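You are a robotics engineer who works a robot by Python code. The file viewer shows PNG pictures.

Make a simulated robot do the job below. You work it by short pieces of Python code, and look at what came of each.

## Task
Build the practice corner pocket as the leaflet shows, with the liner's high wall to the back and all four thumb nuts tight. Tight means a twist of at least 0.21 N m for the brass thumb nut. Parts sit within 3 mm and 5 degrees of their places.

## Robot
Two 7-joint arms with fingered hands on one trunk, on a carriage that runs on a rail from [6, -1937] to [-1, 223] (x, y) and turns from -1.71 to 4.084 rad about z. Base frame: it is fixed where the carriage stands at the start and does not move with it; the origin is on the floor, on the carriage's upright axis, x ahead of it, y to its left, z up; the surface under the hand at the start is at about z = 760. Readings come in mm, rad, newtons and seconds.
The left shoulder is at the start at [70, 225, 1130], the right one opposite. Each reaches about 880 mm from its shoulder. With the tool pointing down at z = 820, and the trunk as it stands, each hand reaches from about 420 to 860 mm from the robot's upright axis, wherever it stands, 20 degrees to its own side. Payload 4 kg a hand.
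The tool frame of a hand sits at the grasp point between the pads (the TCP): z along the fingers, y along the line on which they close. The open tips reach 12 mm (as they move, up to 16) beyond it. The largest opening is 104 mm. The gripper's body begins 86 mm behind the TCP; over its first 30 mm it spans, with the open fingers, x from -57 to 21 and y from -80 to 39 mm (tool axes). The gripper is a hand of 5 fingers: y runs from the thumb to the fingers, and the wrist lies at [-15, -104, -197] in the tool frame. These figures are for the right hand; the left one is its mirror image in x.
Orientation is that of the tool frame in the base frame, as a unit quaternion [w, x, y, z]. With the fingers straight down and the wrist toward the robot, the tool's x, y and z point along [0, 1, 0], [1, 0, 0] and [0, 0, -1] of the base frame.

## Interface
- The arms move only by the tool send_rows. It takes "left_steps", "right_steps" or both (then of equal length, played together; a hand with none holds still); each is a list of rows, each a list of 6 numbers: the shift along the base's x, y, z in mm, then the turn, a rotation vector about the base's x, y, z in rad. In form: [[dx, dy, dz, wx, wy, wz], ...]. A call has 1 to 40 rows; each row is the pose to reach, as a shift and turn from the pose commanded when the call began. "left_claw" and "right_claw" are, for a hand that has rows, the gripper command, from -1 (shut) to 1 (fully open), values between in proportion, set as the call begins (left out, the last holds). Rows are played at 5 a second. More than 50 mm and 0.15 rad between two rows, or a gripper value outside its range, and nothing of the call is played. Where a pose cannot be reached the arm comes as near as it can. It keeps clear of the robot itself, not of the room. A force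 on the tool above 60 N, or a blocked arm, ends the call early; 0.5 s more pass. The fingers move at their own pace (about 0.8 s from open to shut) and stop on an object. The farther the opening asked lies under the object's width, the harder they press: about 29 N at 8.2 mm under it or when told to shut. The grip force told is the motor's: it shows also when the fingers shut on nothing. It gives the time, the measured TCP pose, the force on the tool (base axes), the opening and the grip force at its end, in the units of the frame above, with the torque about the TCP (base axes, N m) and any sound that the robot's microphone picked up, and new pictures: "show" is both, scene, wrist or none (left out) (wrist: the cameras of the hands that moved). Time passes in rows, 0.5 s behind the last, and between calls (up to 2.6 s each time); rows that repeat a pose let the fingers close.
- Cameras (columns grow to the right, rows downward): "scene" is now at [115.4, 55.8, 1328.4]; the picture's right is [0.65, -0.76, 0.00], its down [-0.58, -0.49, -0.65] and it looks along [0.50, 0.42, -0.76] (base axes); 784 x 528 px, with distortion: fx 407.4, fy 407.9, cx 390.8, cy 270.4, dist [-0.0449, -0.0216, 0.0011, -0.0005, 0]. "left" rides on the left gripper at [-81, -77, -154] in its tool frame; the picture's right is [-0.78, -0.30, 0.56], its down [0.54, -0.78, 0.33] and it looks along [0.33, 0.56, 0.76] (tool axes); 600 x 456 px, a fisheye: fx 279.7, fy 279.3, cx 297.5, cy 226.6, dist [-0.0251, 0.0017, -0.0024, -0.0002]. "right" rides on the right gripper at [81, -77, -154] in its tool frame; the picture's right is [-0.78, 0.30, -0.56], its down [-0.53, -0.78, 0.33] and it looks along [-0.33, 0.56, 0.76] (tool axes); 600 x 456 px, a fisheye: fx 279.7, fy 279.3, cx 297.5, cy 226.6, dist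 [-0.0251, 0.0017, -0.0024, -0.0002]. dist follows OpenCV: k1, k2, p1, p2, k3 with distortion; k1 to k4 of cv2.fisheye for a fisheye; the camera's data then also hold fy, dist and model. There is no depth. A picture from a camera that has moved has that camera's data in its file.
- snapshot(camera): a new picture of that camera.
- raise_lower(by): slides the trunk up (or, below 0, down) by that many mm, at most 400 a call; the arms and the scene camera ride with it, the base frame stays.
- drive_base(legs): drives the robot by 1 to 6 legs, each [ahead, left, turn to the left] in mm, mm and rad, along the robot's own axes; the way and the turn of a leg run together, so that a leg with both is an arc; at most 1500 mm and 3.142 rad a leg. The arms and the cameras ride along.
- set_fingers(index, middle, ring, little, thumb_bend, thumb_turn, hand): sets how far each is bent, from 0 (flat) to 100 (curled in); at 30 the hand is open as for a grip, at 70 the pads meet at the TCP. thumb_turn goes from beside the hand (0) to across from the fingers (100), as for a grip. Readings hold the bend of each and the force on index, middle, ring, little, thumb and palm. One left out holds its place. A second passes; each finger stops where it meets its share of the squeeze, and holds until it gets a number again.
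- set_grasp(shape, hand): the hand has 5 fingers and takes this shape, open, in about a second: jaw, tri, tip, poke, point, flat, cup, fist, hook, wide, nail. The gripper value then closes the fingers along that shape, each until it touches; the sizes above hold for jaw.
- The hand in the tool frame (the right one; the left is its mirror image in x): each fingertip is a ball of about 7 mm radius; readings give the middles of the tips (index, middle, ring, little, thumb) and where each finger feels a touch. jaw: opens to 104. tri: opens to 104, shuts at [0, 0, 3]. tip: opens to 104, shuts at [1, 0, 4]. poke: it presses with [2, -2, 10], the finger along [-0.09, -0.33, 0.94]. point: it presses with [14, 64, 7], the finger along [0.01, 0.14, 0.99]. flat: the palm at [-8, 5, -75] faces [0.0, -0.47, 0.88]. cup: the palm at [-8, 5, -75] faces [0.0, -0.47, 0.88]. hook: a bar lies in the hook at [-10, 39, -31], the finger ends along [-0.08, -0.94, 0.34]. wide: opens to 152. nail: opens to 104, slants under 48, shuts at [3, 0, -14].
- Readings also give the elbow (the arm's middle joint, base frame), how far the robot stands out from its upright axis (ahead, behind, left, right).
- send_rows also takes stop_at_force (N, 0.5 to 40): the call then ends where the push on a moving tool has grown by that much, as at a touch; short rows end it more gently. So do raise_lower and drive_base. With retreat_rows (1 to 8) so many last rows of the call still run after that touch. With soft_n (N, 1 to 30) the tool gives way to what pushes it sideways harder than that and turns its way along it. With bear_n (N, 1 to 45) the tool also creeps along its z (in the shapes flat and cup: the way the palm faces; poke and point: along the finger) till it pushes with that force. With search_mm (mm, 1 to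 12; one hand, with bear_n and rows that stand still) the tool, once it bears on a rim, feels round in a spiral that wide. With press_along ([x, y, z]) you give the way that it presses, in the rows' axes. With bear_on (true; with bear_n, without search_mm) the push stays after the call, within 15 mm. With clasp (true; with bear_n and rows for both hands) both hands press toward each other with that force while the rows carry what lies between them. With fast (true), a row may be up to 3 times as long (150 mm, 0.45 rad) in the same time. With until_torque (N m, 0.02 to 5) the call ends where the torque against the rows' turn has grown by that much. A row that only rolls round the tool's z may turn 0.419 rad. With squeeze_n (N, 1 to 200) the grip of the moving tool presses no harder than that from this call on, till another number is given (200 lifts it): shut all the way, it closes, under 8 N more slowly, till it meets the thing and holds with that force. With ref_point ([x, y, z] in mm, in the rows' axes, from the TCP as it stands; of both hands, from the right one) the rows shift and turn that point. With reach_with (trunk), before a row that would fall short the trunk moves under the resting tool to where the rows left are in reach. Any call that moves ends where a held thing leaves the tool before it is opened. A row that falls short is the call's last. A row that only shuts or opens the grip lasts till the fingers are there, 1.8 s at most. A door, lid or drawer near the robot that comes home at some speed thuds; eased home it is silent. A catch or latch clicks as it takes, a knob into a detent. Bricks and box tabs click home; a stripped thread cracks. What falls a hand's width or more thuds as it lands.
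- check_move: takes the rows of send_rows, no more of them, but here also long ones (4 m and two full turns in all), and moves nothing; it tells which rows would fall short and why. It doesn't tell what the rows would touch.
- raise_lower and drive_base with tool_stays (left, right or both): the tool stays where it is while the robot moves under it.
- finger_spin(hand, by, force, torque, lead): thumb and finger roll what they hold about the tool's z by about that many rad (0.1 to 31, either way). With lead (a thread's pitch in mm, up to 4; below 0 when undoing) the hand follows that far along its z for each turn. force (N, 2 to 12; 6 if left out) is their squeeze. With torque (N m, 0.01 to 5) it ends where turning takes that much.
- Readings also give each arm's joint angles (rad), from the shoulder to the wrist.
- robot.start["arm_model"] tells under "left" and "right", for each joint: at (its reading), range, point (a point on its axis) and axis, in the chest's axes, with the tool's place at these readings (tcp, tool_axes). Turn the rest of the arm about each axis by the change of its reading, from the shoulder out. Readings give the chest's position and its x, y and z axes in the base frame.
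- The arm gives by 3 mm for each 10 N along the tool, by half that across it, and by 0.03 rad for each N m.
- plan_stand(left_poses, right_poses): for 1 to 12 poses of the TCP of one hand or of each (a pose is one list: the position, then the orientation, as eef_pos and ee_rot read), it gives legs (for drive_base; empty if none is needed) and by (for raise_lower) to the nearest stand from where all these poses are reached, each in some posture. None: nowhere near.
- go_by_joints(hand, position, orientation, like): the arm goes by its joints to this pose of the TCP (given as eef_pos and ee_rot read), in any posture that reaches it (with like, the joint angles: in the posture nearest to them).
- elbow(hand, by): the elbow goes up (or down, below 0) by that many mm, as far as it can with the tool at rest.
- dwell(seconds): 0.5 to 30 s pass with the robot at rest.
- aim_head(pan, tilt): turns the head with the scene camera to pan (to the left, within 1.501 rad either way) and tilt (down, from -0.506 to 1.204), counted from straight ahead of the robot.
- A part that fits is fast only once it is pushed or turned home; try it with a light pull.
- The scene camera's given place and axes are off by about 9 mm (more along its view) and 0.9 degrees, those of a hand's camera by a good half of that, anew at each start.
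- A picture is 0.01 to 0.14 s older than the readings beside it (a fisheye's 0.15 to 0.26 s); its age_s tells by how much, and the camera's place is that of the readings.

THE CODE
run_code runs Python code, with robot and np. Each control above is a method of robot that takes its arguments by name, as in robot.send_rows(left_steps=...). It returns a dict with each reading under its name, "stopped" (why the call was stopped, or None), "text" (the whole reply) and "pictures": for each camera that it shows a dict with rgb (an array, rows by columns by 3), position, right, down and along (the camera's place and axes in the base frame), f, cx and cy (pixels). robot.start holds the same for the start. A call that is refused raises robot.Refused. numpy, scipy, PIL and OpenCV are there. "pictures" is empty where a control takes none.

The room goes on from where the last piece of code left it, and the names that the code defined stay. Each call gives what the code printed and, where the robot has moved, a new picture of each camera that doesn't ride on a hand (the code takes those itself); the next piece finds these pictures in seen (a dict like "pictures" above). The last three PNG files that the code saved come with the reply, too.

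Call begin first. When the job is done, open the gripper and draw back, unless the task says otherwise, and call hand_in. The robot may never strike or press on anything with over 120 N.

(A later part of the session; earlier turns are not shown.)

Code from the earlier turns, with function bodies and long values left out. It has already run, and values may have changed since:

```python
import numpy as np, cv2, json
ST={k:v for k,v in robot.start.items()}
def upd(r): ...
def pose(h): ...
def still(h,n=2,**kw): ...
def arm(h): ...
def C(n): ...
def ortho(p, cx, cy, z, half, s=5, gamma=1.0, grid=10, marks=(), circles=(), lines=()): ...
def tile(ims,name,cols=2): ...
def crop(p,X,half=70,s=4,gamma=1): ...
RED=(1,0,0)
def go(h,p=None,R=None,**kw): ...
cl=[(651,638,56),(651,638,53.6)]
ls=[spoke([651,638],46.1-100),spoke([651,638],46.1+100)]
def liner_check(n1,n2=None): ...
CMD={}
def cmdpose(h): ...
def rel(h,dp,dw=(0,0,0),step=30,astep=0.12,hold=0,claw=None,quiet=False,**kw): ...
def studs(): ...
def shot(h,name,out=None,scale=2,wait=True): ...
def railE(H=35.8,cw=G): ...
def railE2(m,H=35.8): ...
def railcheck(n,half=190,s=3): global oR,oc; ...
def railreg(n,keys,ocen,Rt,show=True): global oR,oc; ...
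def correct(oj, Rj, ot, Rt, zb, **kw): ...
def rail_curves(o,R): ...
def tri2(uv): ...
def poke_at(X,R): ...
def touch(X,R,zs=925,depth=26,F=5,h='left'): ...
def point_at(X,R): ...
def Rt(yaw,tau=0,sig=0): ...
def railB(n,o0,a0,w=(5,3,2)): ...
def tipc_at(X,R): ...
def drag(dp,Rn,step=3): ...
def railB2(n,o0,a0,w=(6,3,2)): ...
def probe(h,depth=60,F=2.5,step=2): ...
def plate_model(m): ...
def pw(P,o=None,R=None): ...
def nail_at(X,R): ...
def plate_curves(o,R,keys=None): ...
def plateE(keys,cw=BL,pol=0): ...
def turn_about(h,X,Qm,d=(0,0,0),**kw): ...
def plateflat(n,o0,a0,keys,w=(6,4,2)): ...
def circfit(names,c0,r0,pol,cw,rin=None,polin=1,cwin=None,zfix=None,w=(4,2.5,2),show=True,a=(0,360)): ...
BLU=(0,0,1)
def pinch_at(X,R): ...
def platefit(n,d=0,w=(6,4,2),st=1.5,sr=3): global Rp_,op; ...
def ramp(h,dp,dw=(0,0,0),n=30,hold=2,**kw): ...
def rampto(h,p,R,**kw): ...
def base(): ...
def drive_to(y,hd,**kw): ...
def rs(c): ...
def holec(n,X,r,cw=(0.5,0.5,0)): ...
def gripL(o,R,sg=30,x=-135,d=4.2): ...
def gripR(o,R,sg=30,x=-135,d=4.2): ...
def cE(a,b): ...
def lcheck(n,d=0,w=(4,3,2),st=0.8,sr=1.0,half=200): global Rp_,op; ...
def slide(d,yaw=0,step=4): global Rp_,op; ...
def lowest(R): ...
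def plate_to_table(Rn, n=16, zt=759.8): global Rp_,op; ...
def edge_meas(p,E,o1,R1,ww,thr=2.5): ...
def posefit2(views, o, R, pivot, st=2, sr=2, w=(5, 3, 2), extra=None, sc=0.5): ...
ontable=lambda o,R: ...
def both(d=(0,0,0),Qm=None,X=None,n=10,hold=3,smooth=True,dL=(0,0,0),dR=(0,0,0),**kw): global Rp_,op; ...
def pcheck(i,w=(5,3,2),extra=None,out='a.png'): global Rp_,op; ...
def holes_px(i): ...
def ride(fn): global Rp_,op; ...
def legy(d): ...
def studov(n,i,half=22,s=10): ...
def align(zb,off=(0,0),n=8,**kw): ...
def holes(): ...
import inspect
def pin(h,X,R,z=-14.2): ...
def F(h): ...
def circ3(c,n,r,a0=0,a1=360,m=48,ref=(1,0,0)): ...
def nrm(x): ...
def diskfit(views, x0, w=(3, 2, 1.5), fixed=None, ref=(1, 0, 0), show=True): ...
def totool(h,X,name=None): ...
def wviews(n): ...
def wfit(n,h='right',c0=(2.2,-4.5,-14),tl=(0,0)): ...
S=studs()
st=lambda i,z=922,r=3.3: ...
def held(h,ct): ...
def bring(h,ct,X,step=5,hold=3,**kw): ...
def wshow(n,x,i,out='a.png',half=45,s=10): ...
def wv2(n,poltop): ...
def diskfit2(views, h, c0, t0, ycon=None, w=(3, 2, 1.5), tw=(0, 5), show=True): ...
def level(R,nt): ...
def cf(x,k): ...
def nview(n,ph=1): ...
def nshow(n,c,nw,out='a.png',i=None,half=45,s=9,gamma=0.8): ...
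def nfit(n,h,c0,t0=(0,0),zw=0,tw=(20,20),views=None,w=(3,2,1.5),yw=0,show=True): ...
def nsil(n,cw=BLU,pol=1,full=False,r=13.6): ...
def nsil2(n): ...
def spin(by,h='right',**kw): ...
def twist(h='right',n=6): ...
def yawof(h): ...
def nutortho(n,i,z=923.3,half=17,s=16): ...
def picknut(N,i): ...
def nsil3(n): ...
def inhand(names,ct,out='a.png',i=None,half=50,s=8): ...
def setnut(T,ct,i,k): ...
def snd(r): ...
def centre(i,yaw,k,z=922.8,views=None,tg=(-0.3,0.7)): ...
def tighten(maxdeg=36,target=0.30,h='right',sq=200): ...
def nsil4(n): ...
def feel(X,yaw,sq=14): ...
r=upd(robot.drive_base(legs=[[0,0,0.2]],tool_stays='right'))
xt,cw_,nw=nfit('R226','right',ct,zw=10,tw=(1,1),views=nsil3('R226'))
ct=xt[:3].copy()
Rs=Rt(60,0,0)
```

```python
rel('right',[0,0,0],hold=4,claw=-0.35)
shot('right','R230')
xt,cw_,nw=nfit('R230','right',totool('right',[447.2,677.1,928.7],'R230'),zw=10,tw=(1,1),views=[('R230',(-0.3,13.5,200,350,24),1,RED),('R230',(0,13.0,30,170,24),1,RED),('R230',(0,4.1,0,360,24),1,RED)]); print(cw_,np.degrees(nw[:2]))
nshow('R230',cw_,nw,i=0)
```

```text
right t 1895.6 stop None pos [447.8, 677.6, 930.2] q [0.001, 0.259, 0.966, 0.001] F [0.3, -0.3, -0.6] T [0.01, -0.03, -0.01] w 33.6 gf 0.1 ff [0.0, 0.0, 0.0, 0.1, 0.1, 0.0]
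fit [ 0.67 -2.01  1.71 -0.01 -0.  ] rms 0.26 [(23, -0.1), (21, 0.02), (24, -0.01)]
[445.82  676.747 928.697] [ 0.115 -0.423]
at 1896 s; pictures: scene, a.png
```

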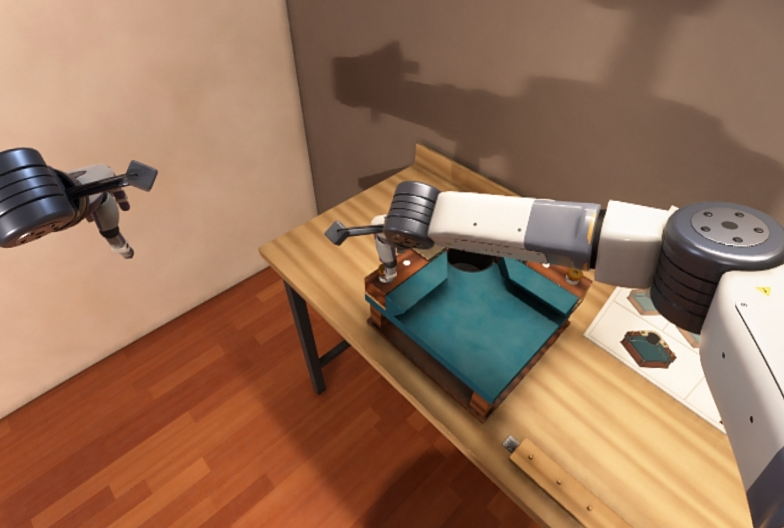

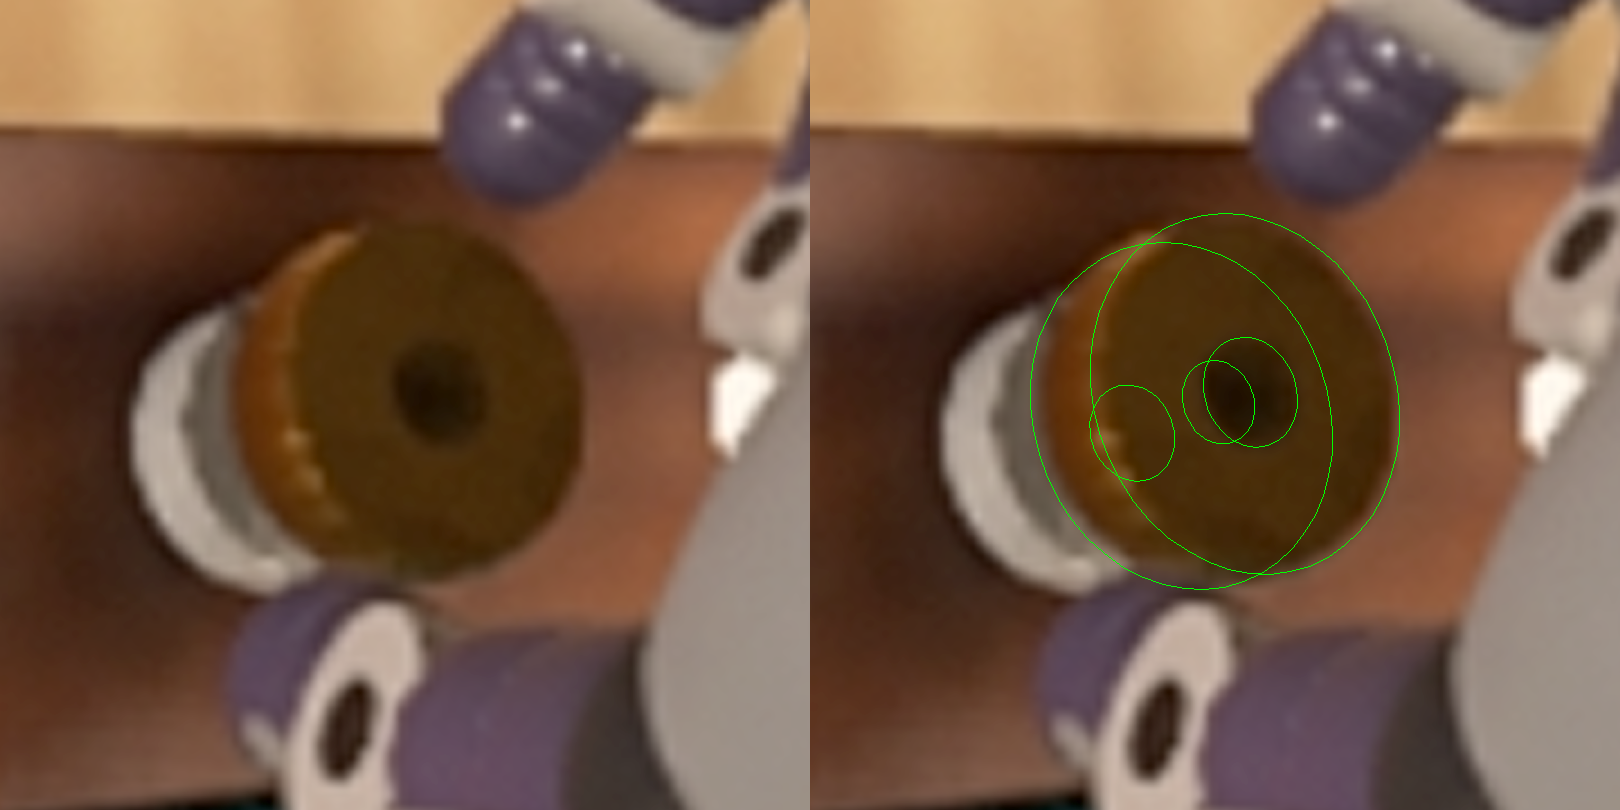

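```python
R=cmdpose('right')[1]; d=R@np.array([0.4,-1.6,1.9]); rel('right',d,step=2,hold=2)
spin(12.5,force=6,torque=0.1,lead=1.4)
shot('right','R231')
r=spin(13,force=7,torque=0.085,lead=1.3)
shot('right','R232')
tile([crop(C(n),[447.3,677.3,918],half=45,s=6,gamma=0.7) for n in ('R230','R231','R232')],'a.png',3); print(yawof('right'))
```

```text
right t 1897.1 stop None pos [445.6, 677.3, 929.2] q [0.001, 0.259, 0.966, 0.001] F [-0.4, -0.5, -0.6] T [0.0, -0.01, 0.03] w 33.6 gf 0.1 ff [0.1, 0.0, 0.1, 0.0, 0.0, 0.0]
t 1937.4 [447.4 678.4 926. ] w 28.2 F [-0.1, 0.3, 0.5] T [0.0, 0.01, -0.02] | fingers rolled: 12.479 ; strokes: 19 | stop None []
t 1986.0 [445.2 677.9 922.7] w 30.8 F [-0.4, -0.1, 0.6] T [0.01, 0.03, -0.03] | fingers rolled: 10.42 ; strokes: 17 ; stopped: the twist at the wrist rose to the torque asked for | stop the twist at the wrist rose to the torque asked for []
38.2
at 1987 s; pictures: scene, a.png
```

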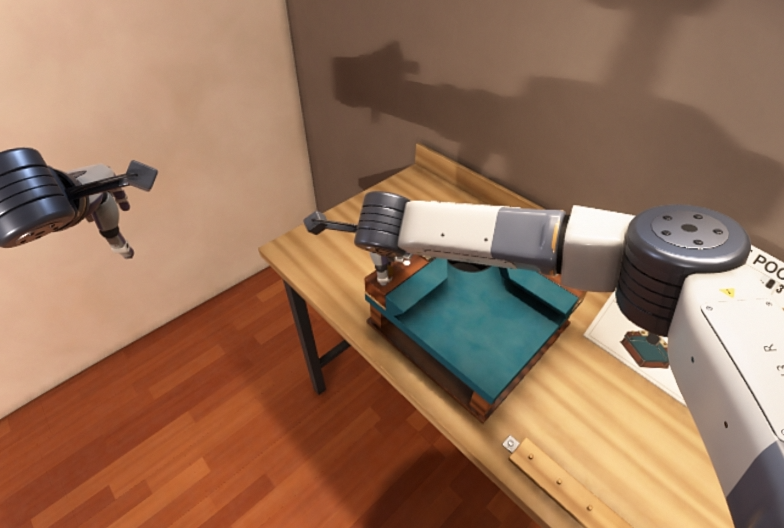

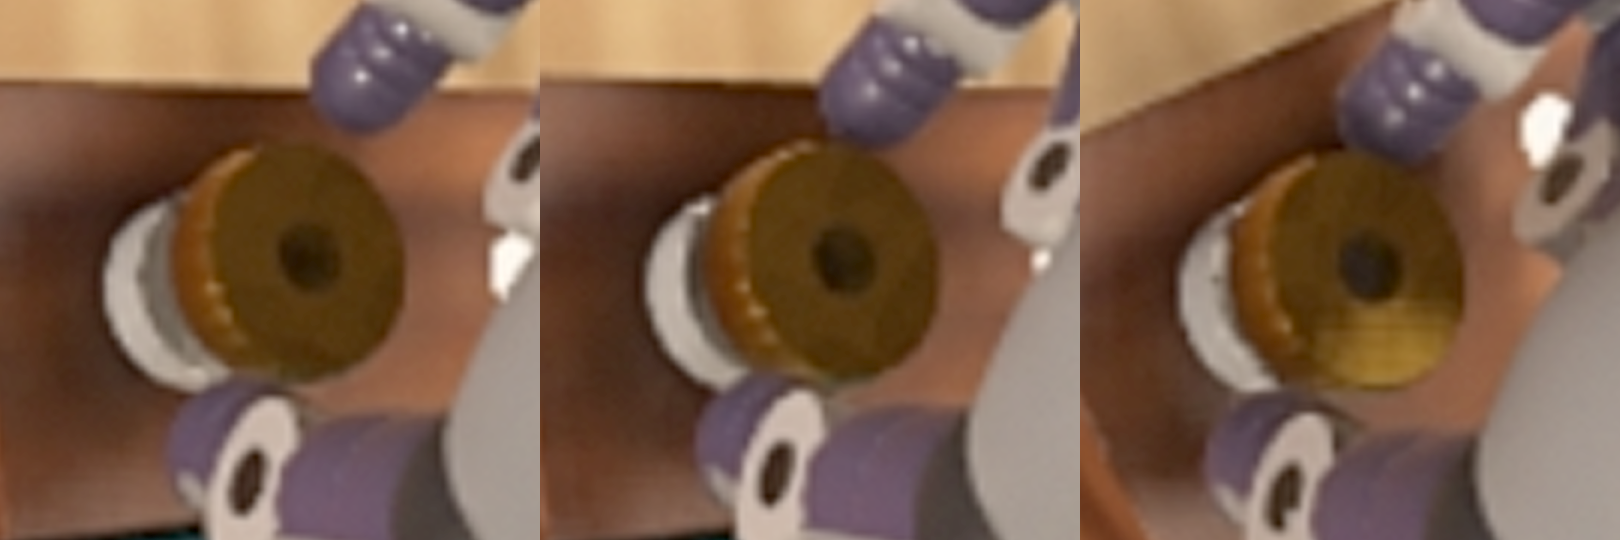

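```python
def tighten(maxdeg=36,target=0.30,h='right',sq=200,picky=True):
    rel(h,[0,0,0],hold=6,claw=-1,squeeze_n=10,quiet=True)
    r=rel(h,[0,0,0],hold=4,claw=-1,squeeze_n=sq,quiet=True); y0=yawof(h)
    T,Fm=twist(n=3); Ft=Fm@pose(h)[1]; print('grip',T.round(3),Ft.round(1),ST[h+'_finger forces'],ST[h+'_touch'][0],ST[h+'_touch'][4],y0,pose(h)[0]); hist=[]
    if picky and (T[2]>0.04 or abs(Ft[0])>3):
        rel(h,[0,0,0],hold=3,claw=-0.2,quiet=True); return None
    while y0-yawof(h)<maxdeg:
        if abs(Ft[0])>5: print('side force',Ft); break
        a=0.06 if T[2]<0.18 else 0.035
        ck=robot.check_move(**{h+'_steps':[[0,0,0,0,0,-a]]})
        if 'every row' not in ck['text']: print(ck['text']); break
        r=rel(h,[0,0,0],[0,0,-a],astep=0.02,hold=1,quiet=True)
        ff=ST[h+'_finger forces']
        if r['stopped'] or min(ff[0]+ff[1],ff[4])<5:
            print('SLIP',r['stopped'],ff); CMD[h]=pose(h); rel(h,[0,0,0],hold=4,claw=-0.1); break
        T,Fm=twist(n=3); Ft=Fm@pose(h)[1]; hist.append(T[2]); tp=ST[h+'_fingertips']
        print(yawof(h),T.round(3),Ft.round(1),ff[0],ff[4],'tips',tp[0],tp[4],snd(r))
        if len(hist)>=2 and min(hist[-2:])>target: break
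    return hist
def nsil5(n): return [(n,(-0.3,13.5,200,350,24),1,RED),(n,(0,13.0,30,170,24),1,RED),(n,(0,4.1,0,360,24),1,RED)]
rel('right',[0,0,0],hold=3,claw=-0.2,quiet=True)
for yaw in (72,80,64):
    centre(0,yaw,233,tg=(0.3,0.0),views=nsil5)
    hist=tighten(50,target=0.295)
    if hist is not None: break
arm('right')
```

```text
elbow [490.3, 270.3, 1207.2] q [1.466, 0.232, -1.799, 1.321, -2.087, 0.803, -2.313] chest [-1.5, 215.5, 1246.6]
nut in tool [ 0.82 -0.19 -0.65] [446.9 676.8 923.3] [0.1, 0.5, 0.1]
grip [ 0.04  -0.023 -0.05 ] [-6.7  0.5  0.1] [24.7, 0.1, 0.0, 0.1, 24.6, 0.0] [2.4, 11.9, 3.5] [1.0, -11.3, 1.9] 71.8 [450.6 674.6 921.3]
  elbow [490.9, 263.8, 1209.8] q [1.464, 0.246, -1.796, 1.299, -1.967, 0.73, -2.539] chest [0.4, 215.7, 1247.8]
nut in tool [-0.4  -0.17 -0.02] [447.1 676.6 923.3] [0.0, 0.4, -0.7]
grip [0.003 0.007 0.073] [ 0.7 -0.8  0.2] [26.1, 0.0, 0.0, 0.0, 26.6, 0.0] [-1.1, 13.4, 3.8] [0.0, -14.3, 3.1] 80.0 [446.6 676.  923.4]
  elbow [485.4, 277.1, 1205.8] q [1.464, 0.209, -1.798, 1.332, -2.175, 0.88, -2.122] chest [0.1, 216.0, 1247.8]
nut in tool [ 1.17 -1.46 -0.77] [446.3 676.5 923.3] [-0.1, 0.0, -0.4]
nut in tool [ 0.52 -0.36 -0.59] [446.6 676.2 923.3] [-0.2, 0.2, -1.1]
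grip [ 0.037 -0.023 -0.103] [-1.2  0.1  0. ] [26.4, 0.1, 0.0, 0.0, 25.9, 0.1] [1.0, 12.1, 4.3] [-0.1, -14.3, 2.5] 64.0 [448.2 676.7 922.6]
60.9 [ 0.043 -0.02  -0.067] [-0.7 -0.2 -0. ] 26.4 26.6 tips [-0.6, 16.0, 4.4] [-0.4, -17.5, 2.3] []
57.1 [ 0.023 -0.003  0.033] [ 0.1  1.  -0.2] 25.8 25.9 tips [-0.6, 16.0, 4.4] [-0.9, -20.0, 2.3] []
53.9 [ 0.057 -0.05   0.037] [-1.2  2.3 -0.7] 26.7 24.4 tips [-0.6, 16.0, 4.4] [0.3, -18.2, 1.9] []
50.6 [ 0.053 -0.02   0.12 ] [-0.3  0.2 -0.4] 26.1 25.6 tips [-0.6, 16.0, 4.4] [2.4, -17.9, 2.0] []
47.2 [ 0.027 -0.003  0.157] [-0.4 -2.1 -0.2] 25.5 27.4 tips [1.4, 15.7, 4.7] [0.1, -19.0, 1.9] []
44.0 [ 0.03  -0.023  0.173] [ 0.9  2.2 -0. ] 27.8 26.2 tips [0.0, 15.8, 3.9] [0.7, -17.8, 1.6] []
40.4 [ 0.033 -0.027  0.177] [0.6 2.8 0. ] 28.5 25.6 tips [0.0, 15.8, 3.9] [1.3, -18.0, 2.6] []
37.0 [ 0.033 -0.01   0.187] [ 0.6  0.6 -0.2] 28.9 27.8 tips [0.0, 15.8, 3.9] [0.6, -18.1, 2.6] []
34.9 [ 0.05  -0.01   0.243] [ 0.1  1.1 -0.3] 29.6 28.3 tips [1.1, 16.0, 4.2] [-0.2, -17.7, 2.0] []
32.9 [ 0.033 -0.037  0.24 ] [-0.2  3.  -0.4] 30.0 27.3 tips [0.1, 16.2, 4.0] [3.2, -16.9, 2.0] []
30.9 [ 0.023 -0.017  0.227] [ 0.8  0.9 -0.4] 28.2 27.2 tips [0.1, 16.2, 4.0] [0.9, -17.9, 1.5] []
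28.7 [ 0.047 -0.04   0.217] [ 1.9  2.5 -0.2] 29.7 27.0 tips [0.1, 16.2, 4.0] [0.1, -19.0, 1.7] []
26.5 [ 0.017 -0.037  0.237] [ 2.5  2.3 -0.1] 30.2 27.7 tips [0.1, 16.2, 4.0] [-1.1, -19.3, 2.2] []
25.0 [ 0.033 -0.03   0.267] [ 2.1  2.1 -0.4] 30.1 27.6 tips [0.1, 16.2, 4.0] [0.4, -18.3, 1.4] []
23.1 [ 0.04  -0.03   0.253] [ 2.6  1.7 -0.6] 29.1 27.5 tips [0.1, 16.2, 4.0] [0.9, -18.2, 1.4] []
20.8 [ 0.037 -0.03   0.25 ] [ 3.   1.6 -0.1] 29.1 27.5 tips [0.1, 16.2, 4.0] [-0.3, -17.5, 2.0] []
19.0 [ 0.067 -0.06   0.27 ] [ 3.9  2.2 -0.4] 30.2 27.8 tips [0.1, 16.2, 4.0] [-0.3, -17.5, 2.0] []
16.8 [ 0.05  -0.017  0.283] [ 3.2  1.9 -0.1] 30.4 28.2 tips [0.1, 16.2, 4.0] [-0.9, -18.5, 1.5] []
14.8 [ 0.037 -0.043  0.277] [ 1.8  2.4 -0.3] 30.2 27.7 tips [0.1, 16.2, 4.0] [-0.9, -18.5, 1.5] []
13.2 [ 0.02  -0.02   0.287] [ 1.   0.3 -0.1] 28.8 28.7 tips [0.1, 16.2, 4.0] [0.0, -18.1, 1.8] []
  elbow [430.9, 339.1, 1189.3] q [1.407, -0.03, -1.737, 1.126, -2.302, 1.461, -1.356] chest [-0.7, 215.0, 1247.0]
at 2065 s; pictures: scene, a.png
```

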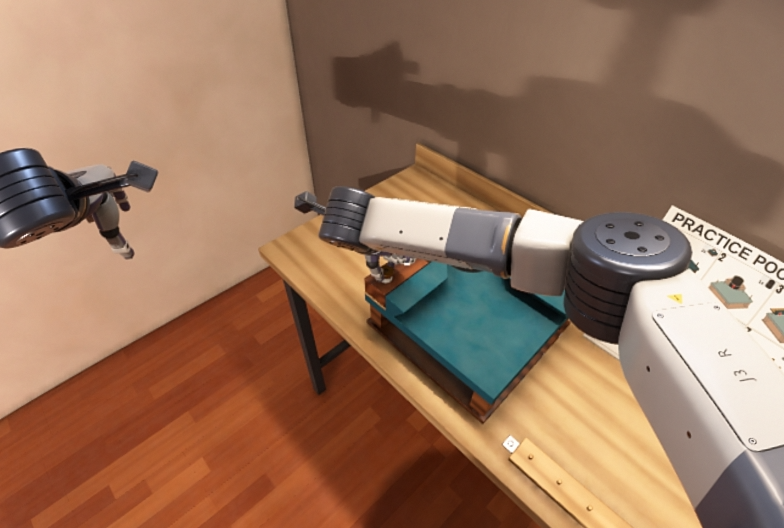

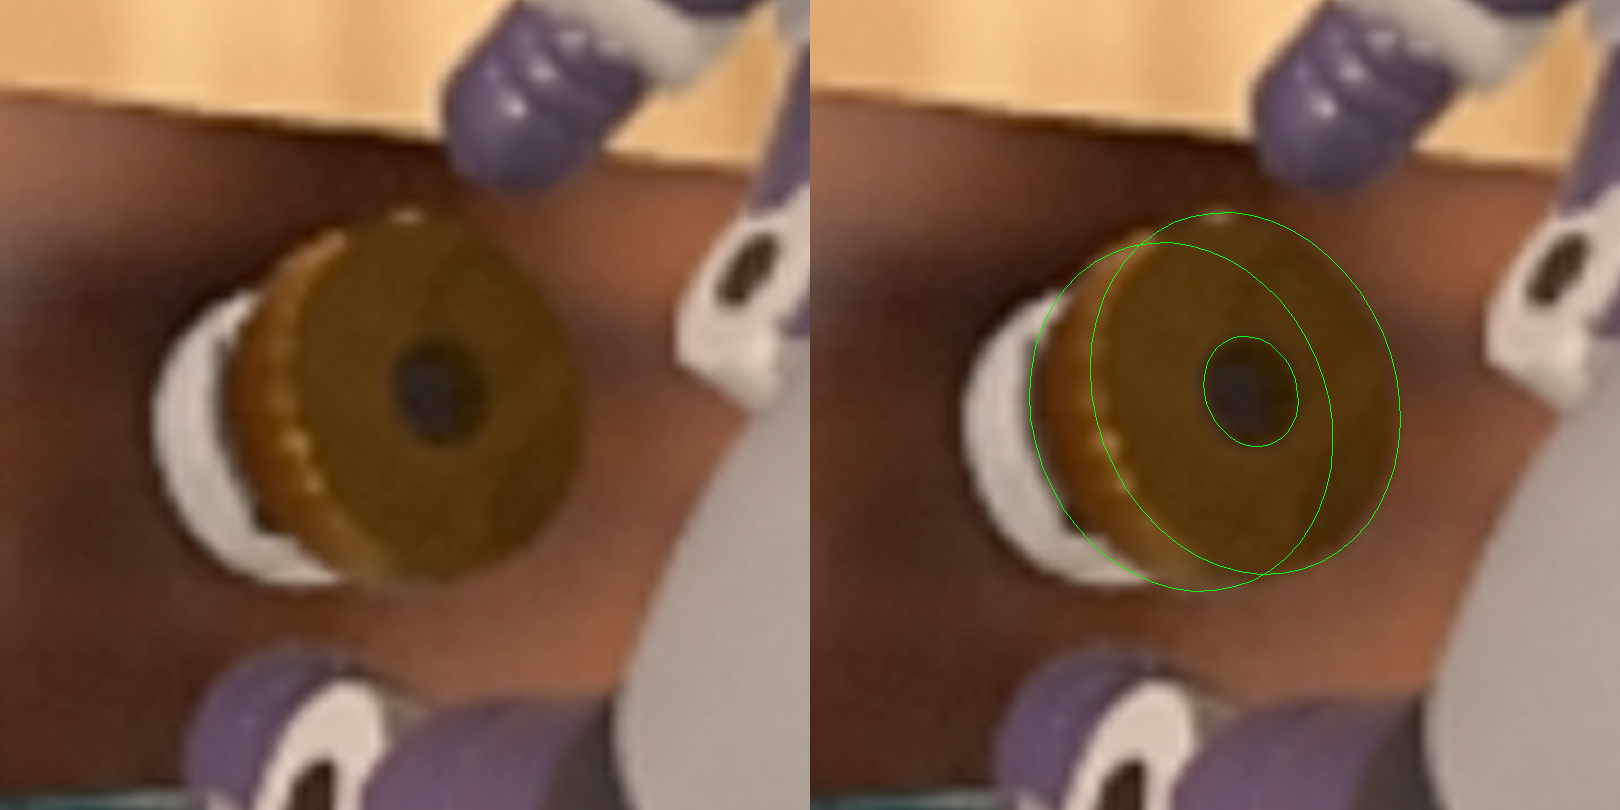

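```python
def more(target,n=6,h='right'):
    hist=[]
    for _ in range(n):
        ck=robot.check_move(**{h+'_steps':[[0,0,0,0,0,-0.035]]})
        if 'every row' not in ck['text']: print(ck['text']); break
        r=rel(h,[0,0,0],[0,0,-0.035],astep=0.02,hold=1,quiet=True); ff=ST[h+'_finger forces']
        if r['stopped'] or min(ff[0]+ff[1],ff[4])<5:
            print('SLIP',r['stopped'],ff); CMD[h]=pose(h); rel(h,[0,0,0],hold=4,claw=-0.1); break
        T,Fm=twist(n=3); Ft=Fm@pose(h)[1]; hist.append(T[2]); print(yawof(h),T.round(3),Ft.round(1),ff[0],ff[4],snd(r))
        if abs(Ft[0])>5 or (len(hist)>=2 and min(hist[-2:])>target): break
more(0.30,5); arm('right')
```

```text
11.0 [ 0.043 -0.047  0.31 ] [2.5 1.1 0. ] 29.6 28.3 []
9.2 [ 0.02  -0.05   0.313] [1.5 1.9 0.1] 30.4 28.5 []
  elbow [424.6, 341.7, 1177.8] q [1.361, -0.047, -1.667, 1.091, -2.36, 1.527, -1.342] chest [-0.5, 214.6, 1249.0]
at 2069 s; pictures: scene
```

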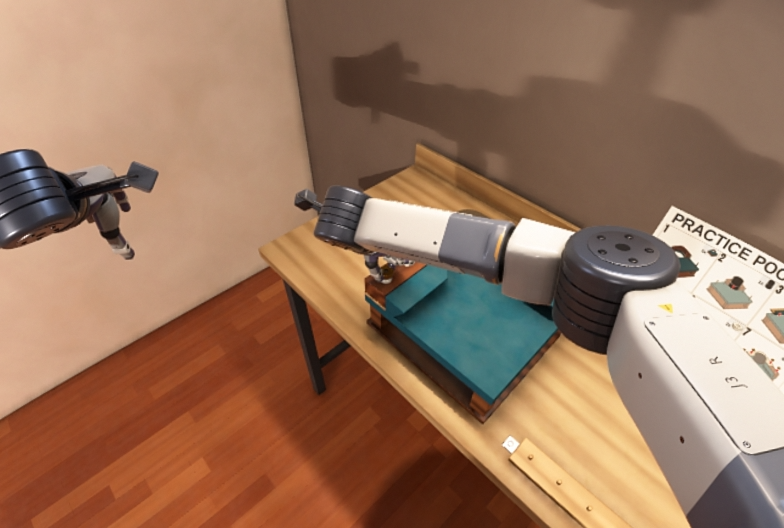

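```python
rel('right',[0,0,0],hold=5,claw=-0.15)
rel('right',[0,0,35],step=8,hold=0,quiet=True)
def recheck(i,yaws,k,target=0.28,views=None,maxdeg=32):
    go('right',[S[i][0],S[i][1],960],Rt(yaws[0],0,0),step=25,hold=1,quiet=True)
    go('right',[S[i][0],S[i][1],938],Rt(yaws[0],0,0),step=10,hold=1,quiet=True)
    for yaw in yaws:
        centre(i,yaw,k,tg=(0.2,0.0),views=views)
        hist=tighten(maxdeg,target=target)
        if hist is not None: break
    CMD['right']=pose('right') if np.linalg.norm(ST['right_force'])>6 else CMD['right']
    rel('right',[0,0,0],hold=5,claw=-0.15,quiet=True)
    rel('right',[0,0,35],step=8,hold=0,quiet=True)
    return hist
hist=recheck(1,(68,41,50),234)
```

```text
right t 2071.2 stop None pos [446.3, 677.0, 922.4] q [0.001, 0.653, 0.757, 0.002] F [0.5, -0.8, -0.4] T [-0.04, 0.01, 0.01] w 44.5 gf 0.0 ff [0.0, 0.1, 0.0, 0.1, 0.0, 0.0]
  elbow [495.3, 261.7, 1199.8] q [1.428, 0.258, -1.597, 1.037, -1.925, 0.848, -2.693] chest [-0.0, 214.6, 1248.7]
  elbow [491.3, 264.2, 1190.1] q [1.395, 0.25, -1.609, 1.016, -1.944, 0.812, -2.69] chest [0.1, 214.6, 1248.7]
  elbow [489.4, 266.3, 1182.5] q [1.374, 0.241, -1.616, 0.997, -1.951, 0.791, -2.695] chest [0.1, 214.6, 1248.7]
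nut in tool [ 0.94  0.34 -0.6 ] [557.2 679.6 923.3] [0.2, 0.0, -0.3]
grip [ 0.047 -0.03   0.097] [ 0.9  1.9 -0. ] [26.1, 0.1, 0.1, 0.1, 24.2, 0.1] [0.5, 13.5, 3.6] [-0.3, -12.4, 1.6] 68.0 [558.  679.2 921.8]
  elbow [474.0, 284.0, 1183.6] q [1.388, 0.173, -1.651, 1.023, -2.243, 1.012, -2.047] chest [-2.1, 215.6, 1248.0]
nut in tool [ 0.37 -1.19 -0.77] [556.7 678.4 923.3] [0.1, -0.4, 0.6]
nut in tool [-0.06  0.18  0.53] [558.  679.4 923.3] [0.1, 0.3, 0.2]
nut in tool [-0.2   0.15  0.48] [557.9 679.4 923.3] [0.1, 0.5, 0.3]
grip [ 0.    -0.007 -0.057] [-0.4 -0.9  0.1] [26.1, 0.0, 0.0, 0.0, 26.7, 0.0] [0.9, 13.4, 4.0] [-0.2, -13.4, 2.9] 41.0 [557.6 678.9 924. ]
37.4 [-0.003 -0.013 -0.017] [ 0.6 -0.  -1.5] 26.8 26.9 tips [1.3, 16.9, 3.9] [-0.6, -17.0, 2.8] []
34.2 [-0.003 -0.027  0.057] [ 0.7 -0.4 -0.1] 27.4 27.5 tips [1.3, 16.9, 3.9] [-1.5, -17.7, 2.1] []
31.0 [-0.003  0.01   0.183] [ 1.  -1.3 -0. ] 27.1 28.4 tips [0.9, 16.0, 3.8] [-1.5, -18.1, 3.1] []
29.2 [0.02  0.003 0.2  ] [ 0.2 -0.1 -2.1] 27.8 28.3 tips [0.9, 16.0, 3.8] [-1.3, -16.6, 3.3] []
27.1 [0.013 0.    0.223] [-1.2 -2.1 -1.5] 27.1 28.3 tips [1.3, 17.0, 4.2] [0.1, -17.0, 3.3] []
25.3 [ 0.017 -0.03   0.273] [-0.2 -2.   0.2] 27.7 29.3 tips [0.5, 15.7, 3.6] [0.1, -17.0, 3.3] []
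23.2 [ 0.027 -0.02   0.29 ] [ 0.8 -0.1 -0.2] 29.1 29.7 tips [0.9, 17.0, 3.4] [-0.2, -17.4, 2.4] []
21.3 [ 0.01  -0.037  0.303] [ 0.5 -2.6 -0. ] 28.6 30.9 tips [0.9, 17.0, 3.4] [-0.2, -17.4, 2.4] []
at 2119 s; pictures: scene, a.png
```

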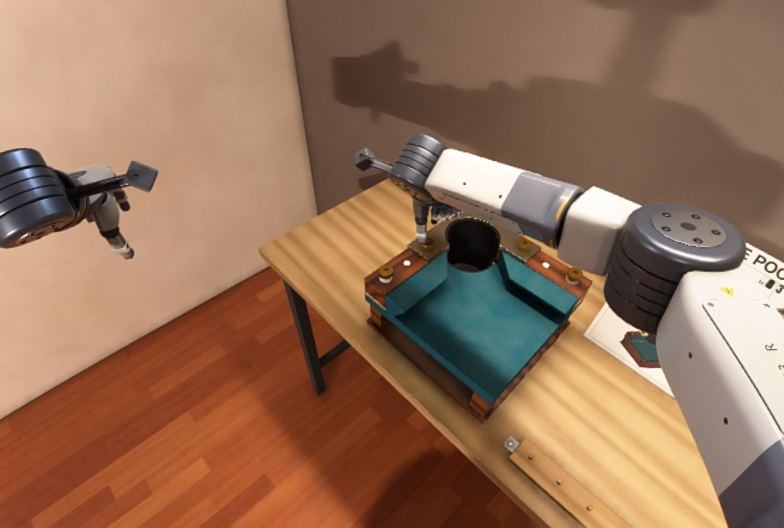

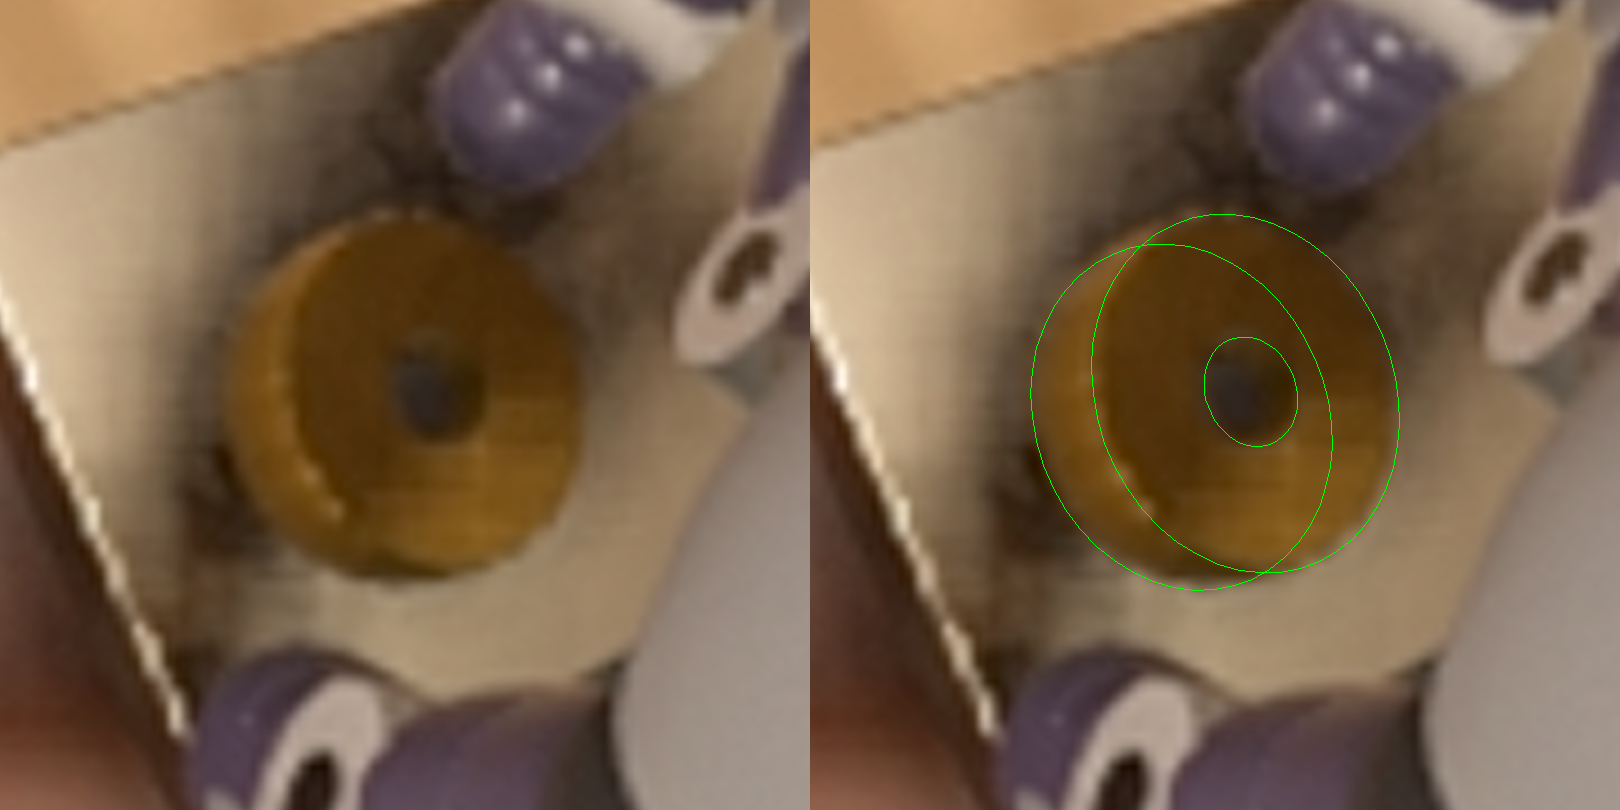

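```python
hist=recheck(2,(37,45,29),235,target=0.29)
print('----')
hist=recheck(3,(40,-5,30,20),236,target=0.29,views=lambda n:[(n,(0,13.0,30,170,24),1,RED),(n,(0,4.1,0,360,24),1,RED),(n,(-0.3,13.5,220,330,24),1,BLU)])
```

```text
elbow [531.2, 165.9, 1205.4] q [1.426, 0.56, -1.606, 1.173, -2.143, 0.963, -2.241] chest [-0.4, 215.9, 1248.7]
  elbow [527.2, 172.1, 1196.9] q [1.393, 0.545, -1.614, 1.138, -2.162, 0.925, -2.232] chest [-0.1, 215.8, 1248.8]
  elbow [529.7, 173.8, 1187.8] q [1.374, 0.539, -1.621, 1.133, -2.175, 0.902, -2.227] chest [-0.1, 215.6, 1248.7]
nut in tool [-0.65 -1.42 -1.01] [696.  545.5 923.3] [-0.2, 0.0, 1.0]
nut in tool [ 0.82 -0.88 -0.53] [695.1 545.4 923.3] [-0.3, -0.1, -0.5]
nut in tool [ 0.85  0.37 -1.08] [694.4 545.9 923.3] [0.8, -0.1, 0.2]
grip [ 0.02 -0.02  0.01] [-0.3 -0.9 -0.2] [26.1, 0.0, 0.0, 0.0, 26.7, 0.1] [0.4, 12.9, 3.9] [-0.1, -12.6, 2.4] 37.0 [693.8 545.6 921.9]
33.6 [0.017 0.013 0.04 ] [ 0.5 -1.2  1.7] 26.3 26.6 tips [-0.1, 16.6, 4.5] [-1.0, -17.1, 3.1] []
30.5 [0.003 0.017 0.12 ] [ 0.6 -1.6  2.6] 26.0 27.3 tips [-0.1, 16.6, 4.5] [-2.0, -16.9, 3.3] []
27.1 [0.02  0.007 0.207] [-0.  -1.3  2.6] 27.0 28.1 tips [0.0, 15.6, 3.7] [-2.0, -16.9, 3.3] []
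25.2 [ 0.027 -0.03   0.303] [0.5 0.4 2.4] 29.0 29.2 tips [0.4, 16.9, 4.0] [-0.1, -16.7, 2.7] []
23.0 [0.027 0.    0.367] [-0.4 -0.8  2. ] 29.6 30.3 tips [0.4, 16.9, 4.0] [-1.1, -17.5, 3.5] []
----
  elbow [536.7, 55.0, 1216.4] q [1.417, 0.895, -1.616, 1.51, -2.143, 0.923, -2.281] chest [-0.7, 215.7, 1249.2]
  elbow [537.3, 57.9, 1205.3] q [1.381, 0.883, -1.625, 1.489, -2.173, 0.887, -2.264] chest [-0.5, 215.3, 1249.3]
  elbow [534.6, 57.5, 1197.5] q [1.356, 0.876, -1.628, 1.466, -2.178, 0.85, -2.269] chest [-0.6, 215.2, 1249.2]
nut in tool [ 0.81 -1.14 -0.48] [697.3 436.1 923.3] [-0.4, 0.3, 0.2]
nut in tool [ 0.03 -1.32 -1.81] [696.5 435.4 923.3] [-0.1, 0.4, 0.5]
nut in tool [ 1.03 -0.09 -0.32] [697.3 435.  923.3] [0.0, -0.4, 0.1]
grip [ 0.023 -0.063 -0.113] [-0.8  1.  -0.1] [27.0, 0.1, 0.0, 0.1, 26.1, 0.0] [0.5, 12.7, 4.2] [-0.5, -13.2, 3.8] 39.8 [697.9 433.8 923.3]
36.2 [ 0.033 -0.027 -0.063] [-1.9  0.9 -0.2] 27.3 26.1 tips [-0.4, 16.5, 4.2] [-0.4, -18.1, 1.9] []
33.3 [ 0.03  -0.04  -0.023] [-1.3  3.3 -0.1] 28.5 25.2 tips [0.5, 16.9, 4.6] [-1.7, -17.4, 2.3] []
29.7 [ 0.023 -0.023  0.11 ] [0.5 0.  0.1] 26.8 26.0 tips [1.0, 16.1, 4.2] [-1.7, -17.6, 2.3] []
26.7 [ 0.023 -0.04   0.213] [-0.8  2.8  0.1] 28.4 26.2 tips [-0.5, 16.9, 4.3] [-0.1, -16.4, 2.1] []
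24.7 [ 0.03  -0.047  0.243] [1.7 2.1 0.2] 28.3 26.2 tips [-0.5, 16.9, 4.3] [-0.1, -16.4, 2.1] []
22.8 [ 0.047 -0.04   0.267] [ 1.1  2.1 -0.1] 28.8 26.6 tips [-0.5, 16.9, 4.3] [-0.1, -16.4, 2.1] []
20.8 [ 0.047 -0.05   0.273] [ 0.7  0.5 -0.1] 28.8 27.1 tips [-0.3, 15.9, 4.6] [-0.9, -16.4, 1.7] []
18.6 [ 0.02  -0.053  0.293] [1.2 2.6 0.1] 29.4 27.1 tips [-0.3, 17.2, 4.2] [0.0, -17.4, 2.0] []
16.8 [ 0.027 -0.033  0.327] [ 0.7  2.6 -0.3] 29.4 27.5 tips [-0.3, 17.2, 4.2] [0.5, -17.9, 2.8] []
at 2187 s; pictures: scene, a.png
```

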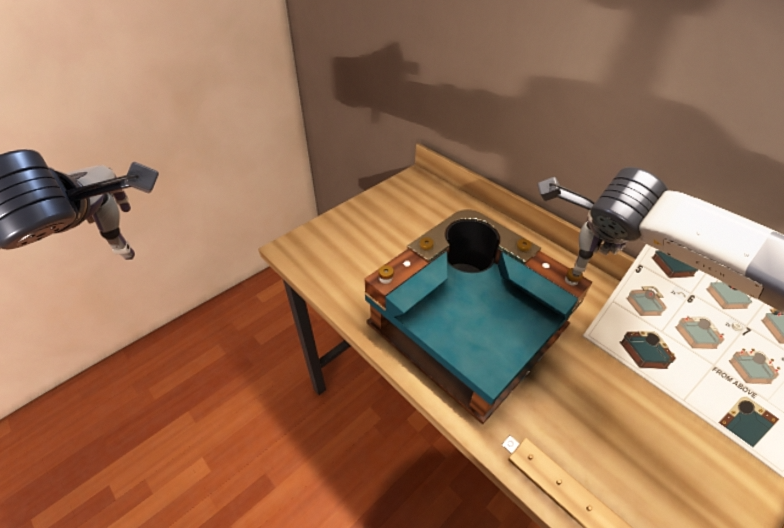

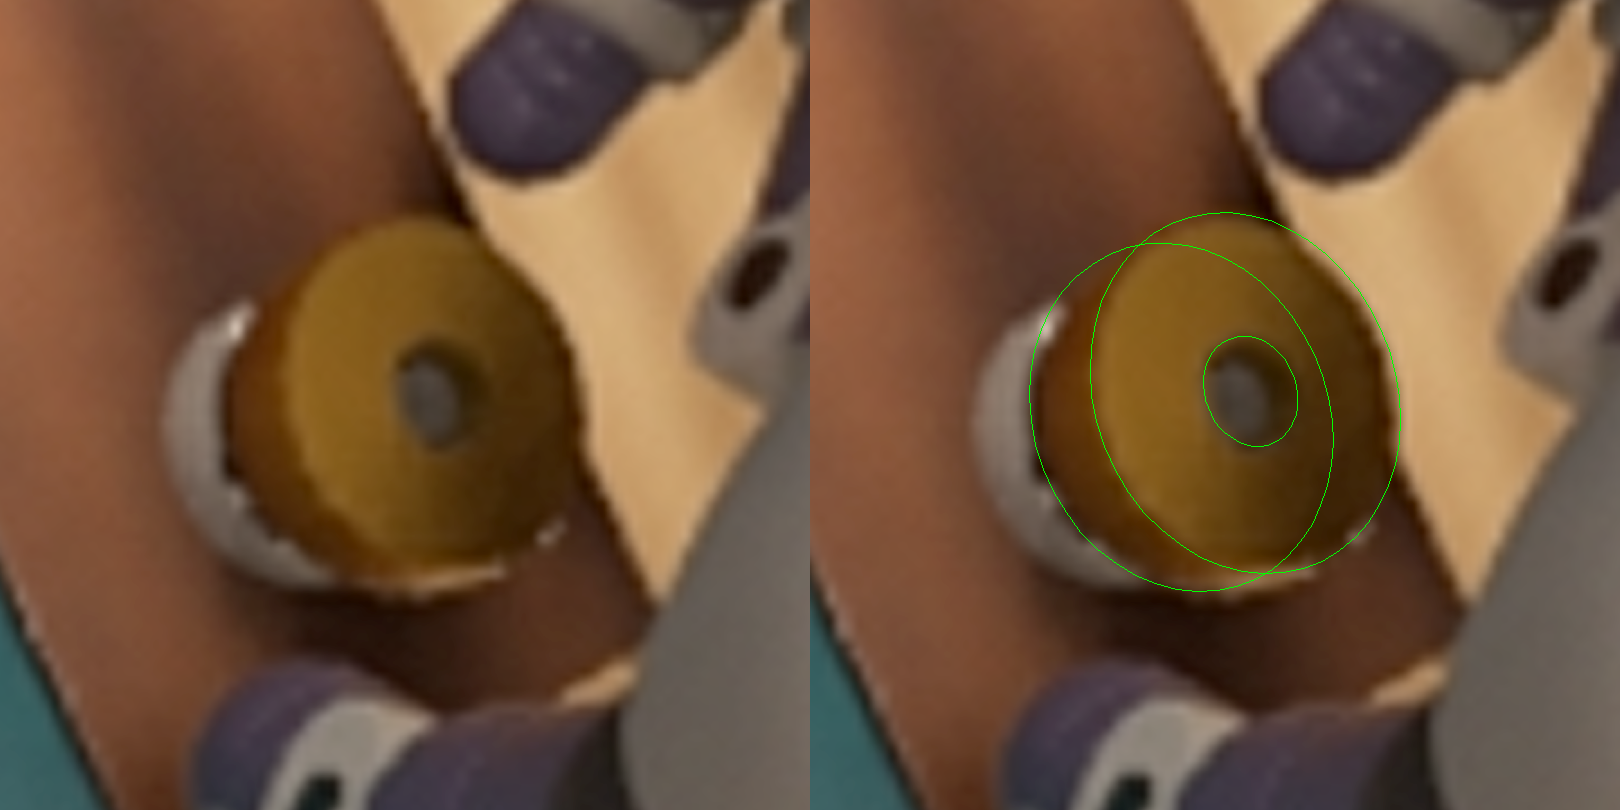

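```python
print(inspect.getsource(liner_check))
go('right',[640,470,1010],Rt(30,0,0),step=25,hold=1,quiet=True)
still('right',3,right_claw=0.6)
shot('right','R237','b.png')
go('right',[600,430,990],Rt(35,35,0),step=25,hold=1,quiet=True)
shot('right','R238','c.png')
try: liner_check('R237')
except Exception as e: print(e)
```

```text
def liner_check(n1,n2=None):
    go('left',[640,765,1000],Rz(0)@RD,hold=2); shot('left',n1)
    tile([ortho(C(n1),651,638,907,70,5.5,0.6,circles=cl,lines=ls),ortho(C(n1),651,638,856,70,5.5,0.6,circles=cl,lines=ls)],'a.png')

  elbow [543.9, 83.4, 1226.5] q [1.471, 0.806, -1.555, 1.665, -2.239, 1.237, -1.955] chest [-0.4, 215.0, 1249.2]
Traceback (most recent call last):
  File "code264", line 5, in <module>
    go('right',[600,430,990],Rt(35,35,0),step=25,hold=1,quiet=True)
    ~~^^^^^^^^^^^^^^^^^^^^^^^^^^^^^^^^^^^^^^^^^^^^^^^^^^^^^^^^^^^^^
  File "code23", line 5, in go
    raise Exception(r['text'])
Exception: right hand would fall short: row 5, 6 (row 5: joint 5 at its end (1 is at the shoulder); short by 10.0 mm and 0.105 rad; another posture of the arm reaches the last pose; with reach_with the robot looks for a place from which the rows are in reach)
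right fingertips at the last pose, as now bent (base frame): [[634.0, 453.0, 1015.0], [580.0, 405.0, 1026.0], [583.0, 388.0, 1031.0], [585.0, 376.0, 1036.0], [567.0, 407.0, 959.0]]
at 2190 s; pictures: scene, b.png
```

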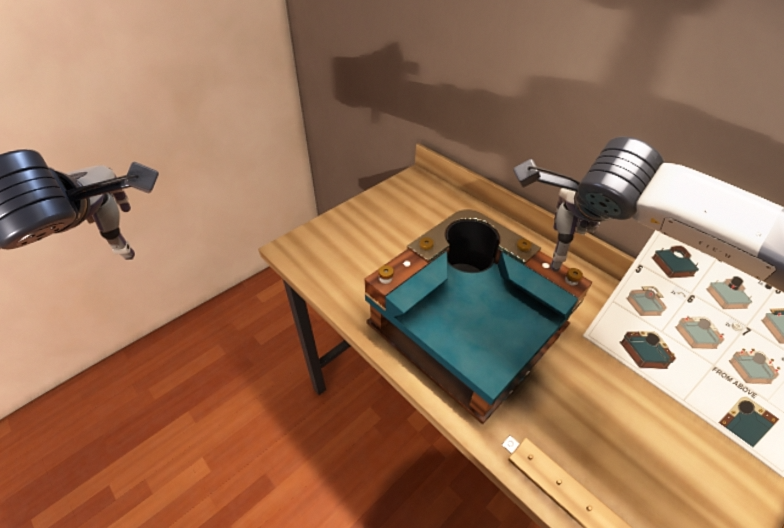

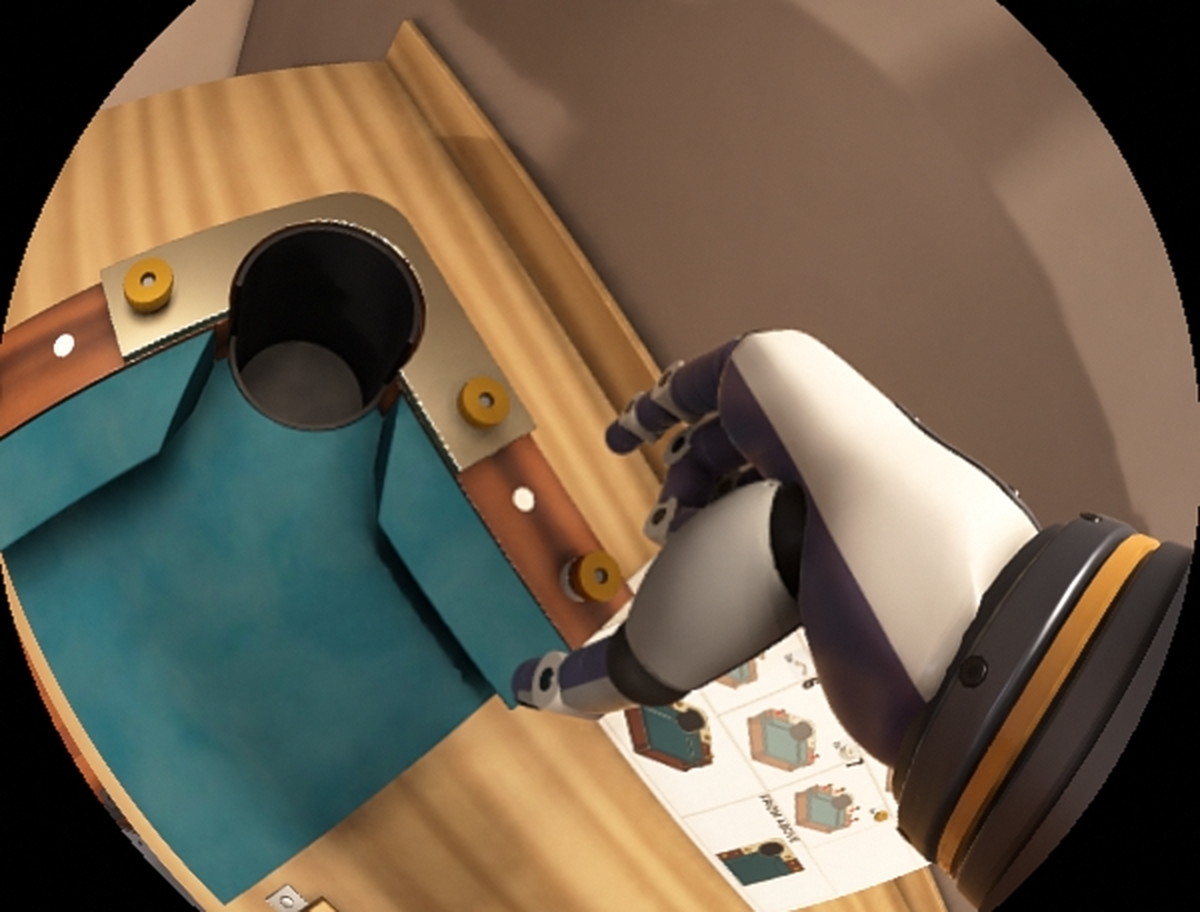

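```python
go('right',[680,555,975],Rt(45,0,0),step=25,hold=2,quiet=True)
shot('right','R238')
print(cl,[np.round(l,1).tolist() for l in ls], C('R238')['position'])
tile([ortho(C('R238'),651,638,908.5,72,6,0.5,circles=cl,lines=ls),ortho(C('R237'),560,560,901,175,2.46,0.7,grid=50,marks=[s[:2] for s in S])],'a.png')
```

```text
elbow [533.9, 162.3, 1207.0] q [1.422, 0.578, -1.55, 1.22, -2.094, 0.956, -2.393] chest [-1.6, 214.3, 1250.0]
[(651, 638, 56), (651, 638, 53.6)] [[[674.6, 605.7], [687.5, 587.9]], [[617.8, 660.3], [599.5, 672.6]]] [ 567.839  553.794 1126.18 ]
at 2192 s; pictures: scene, a.png
```

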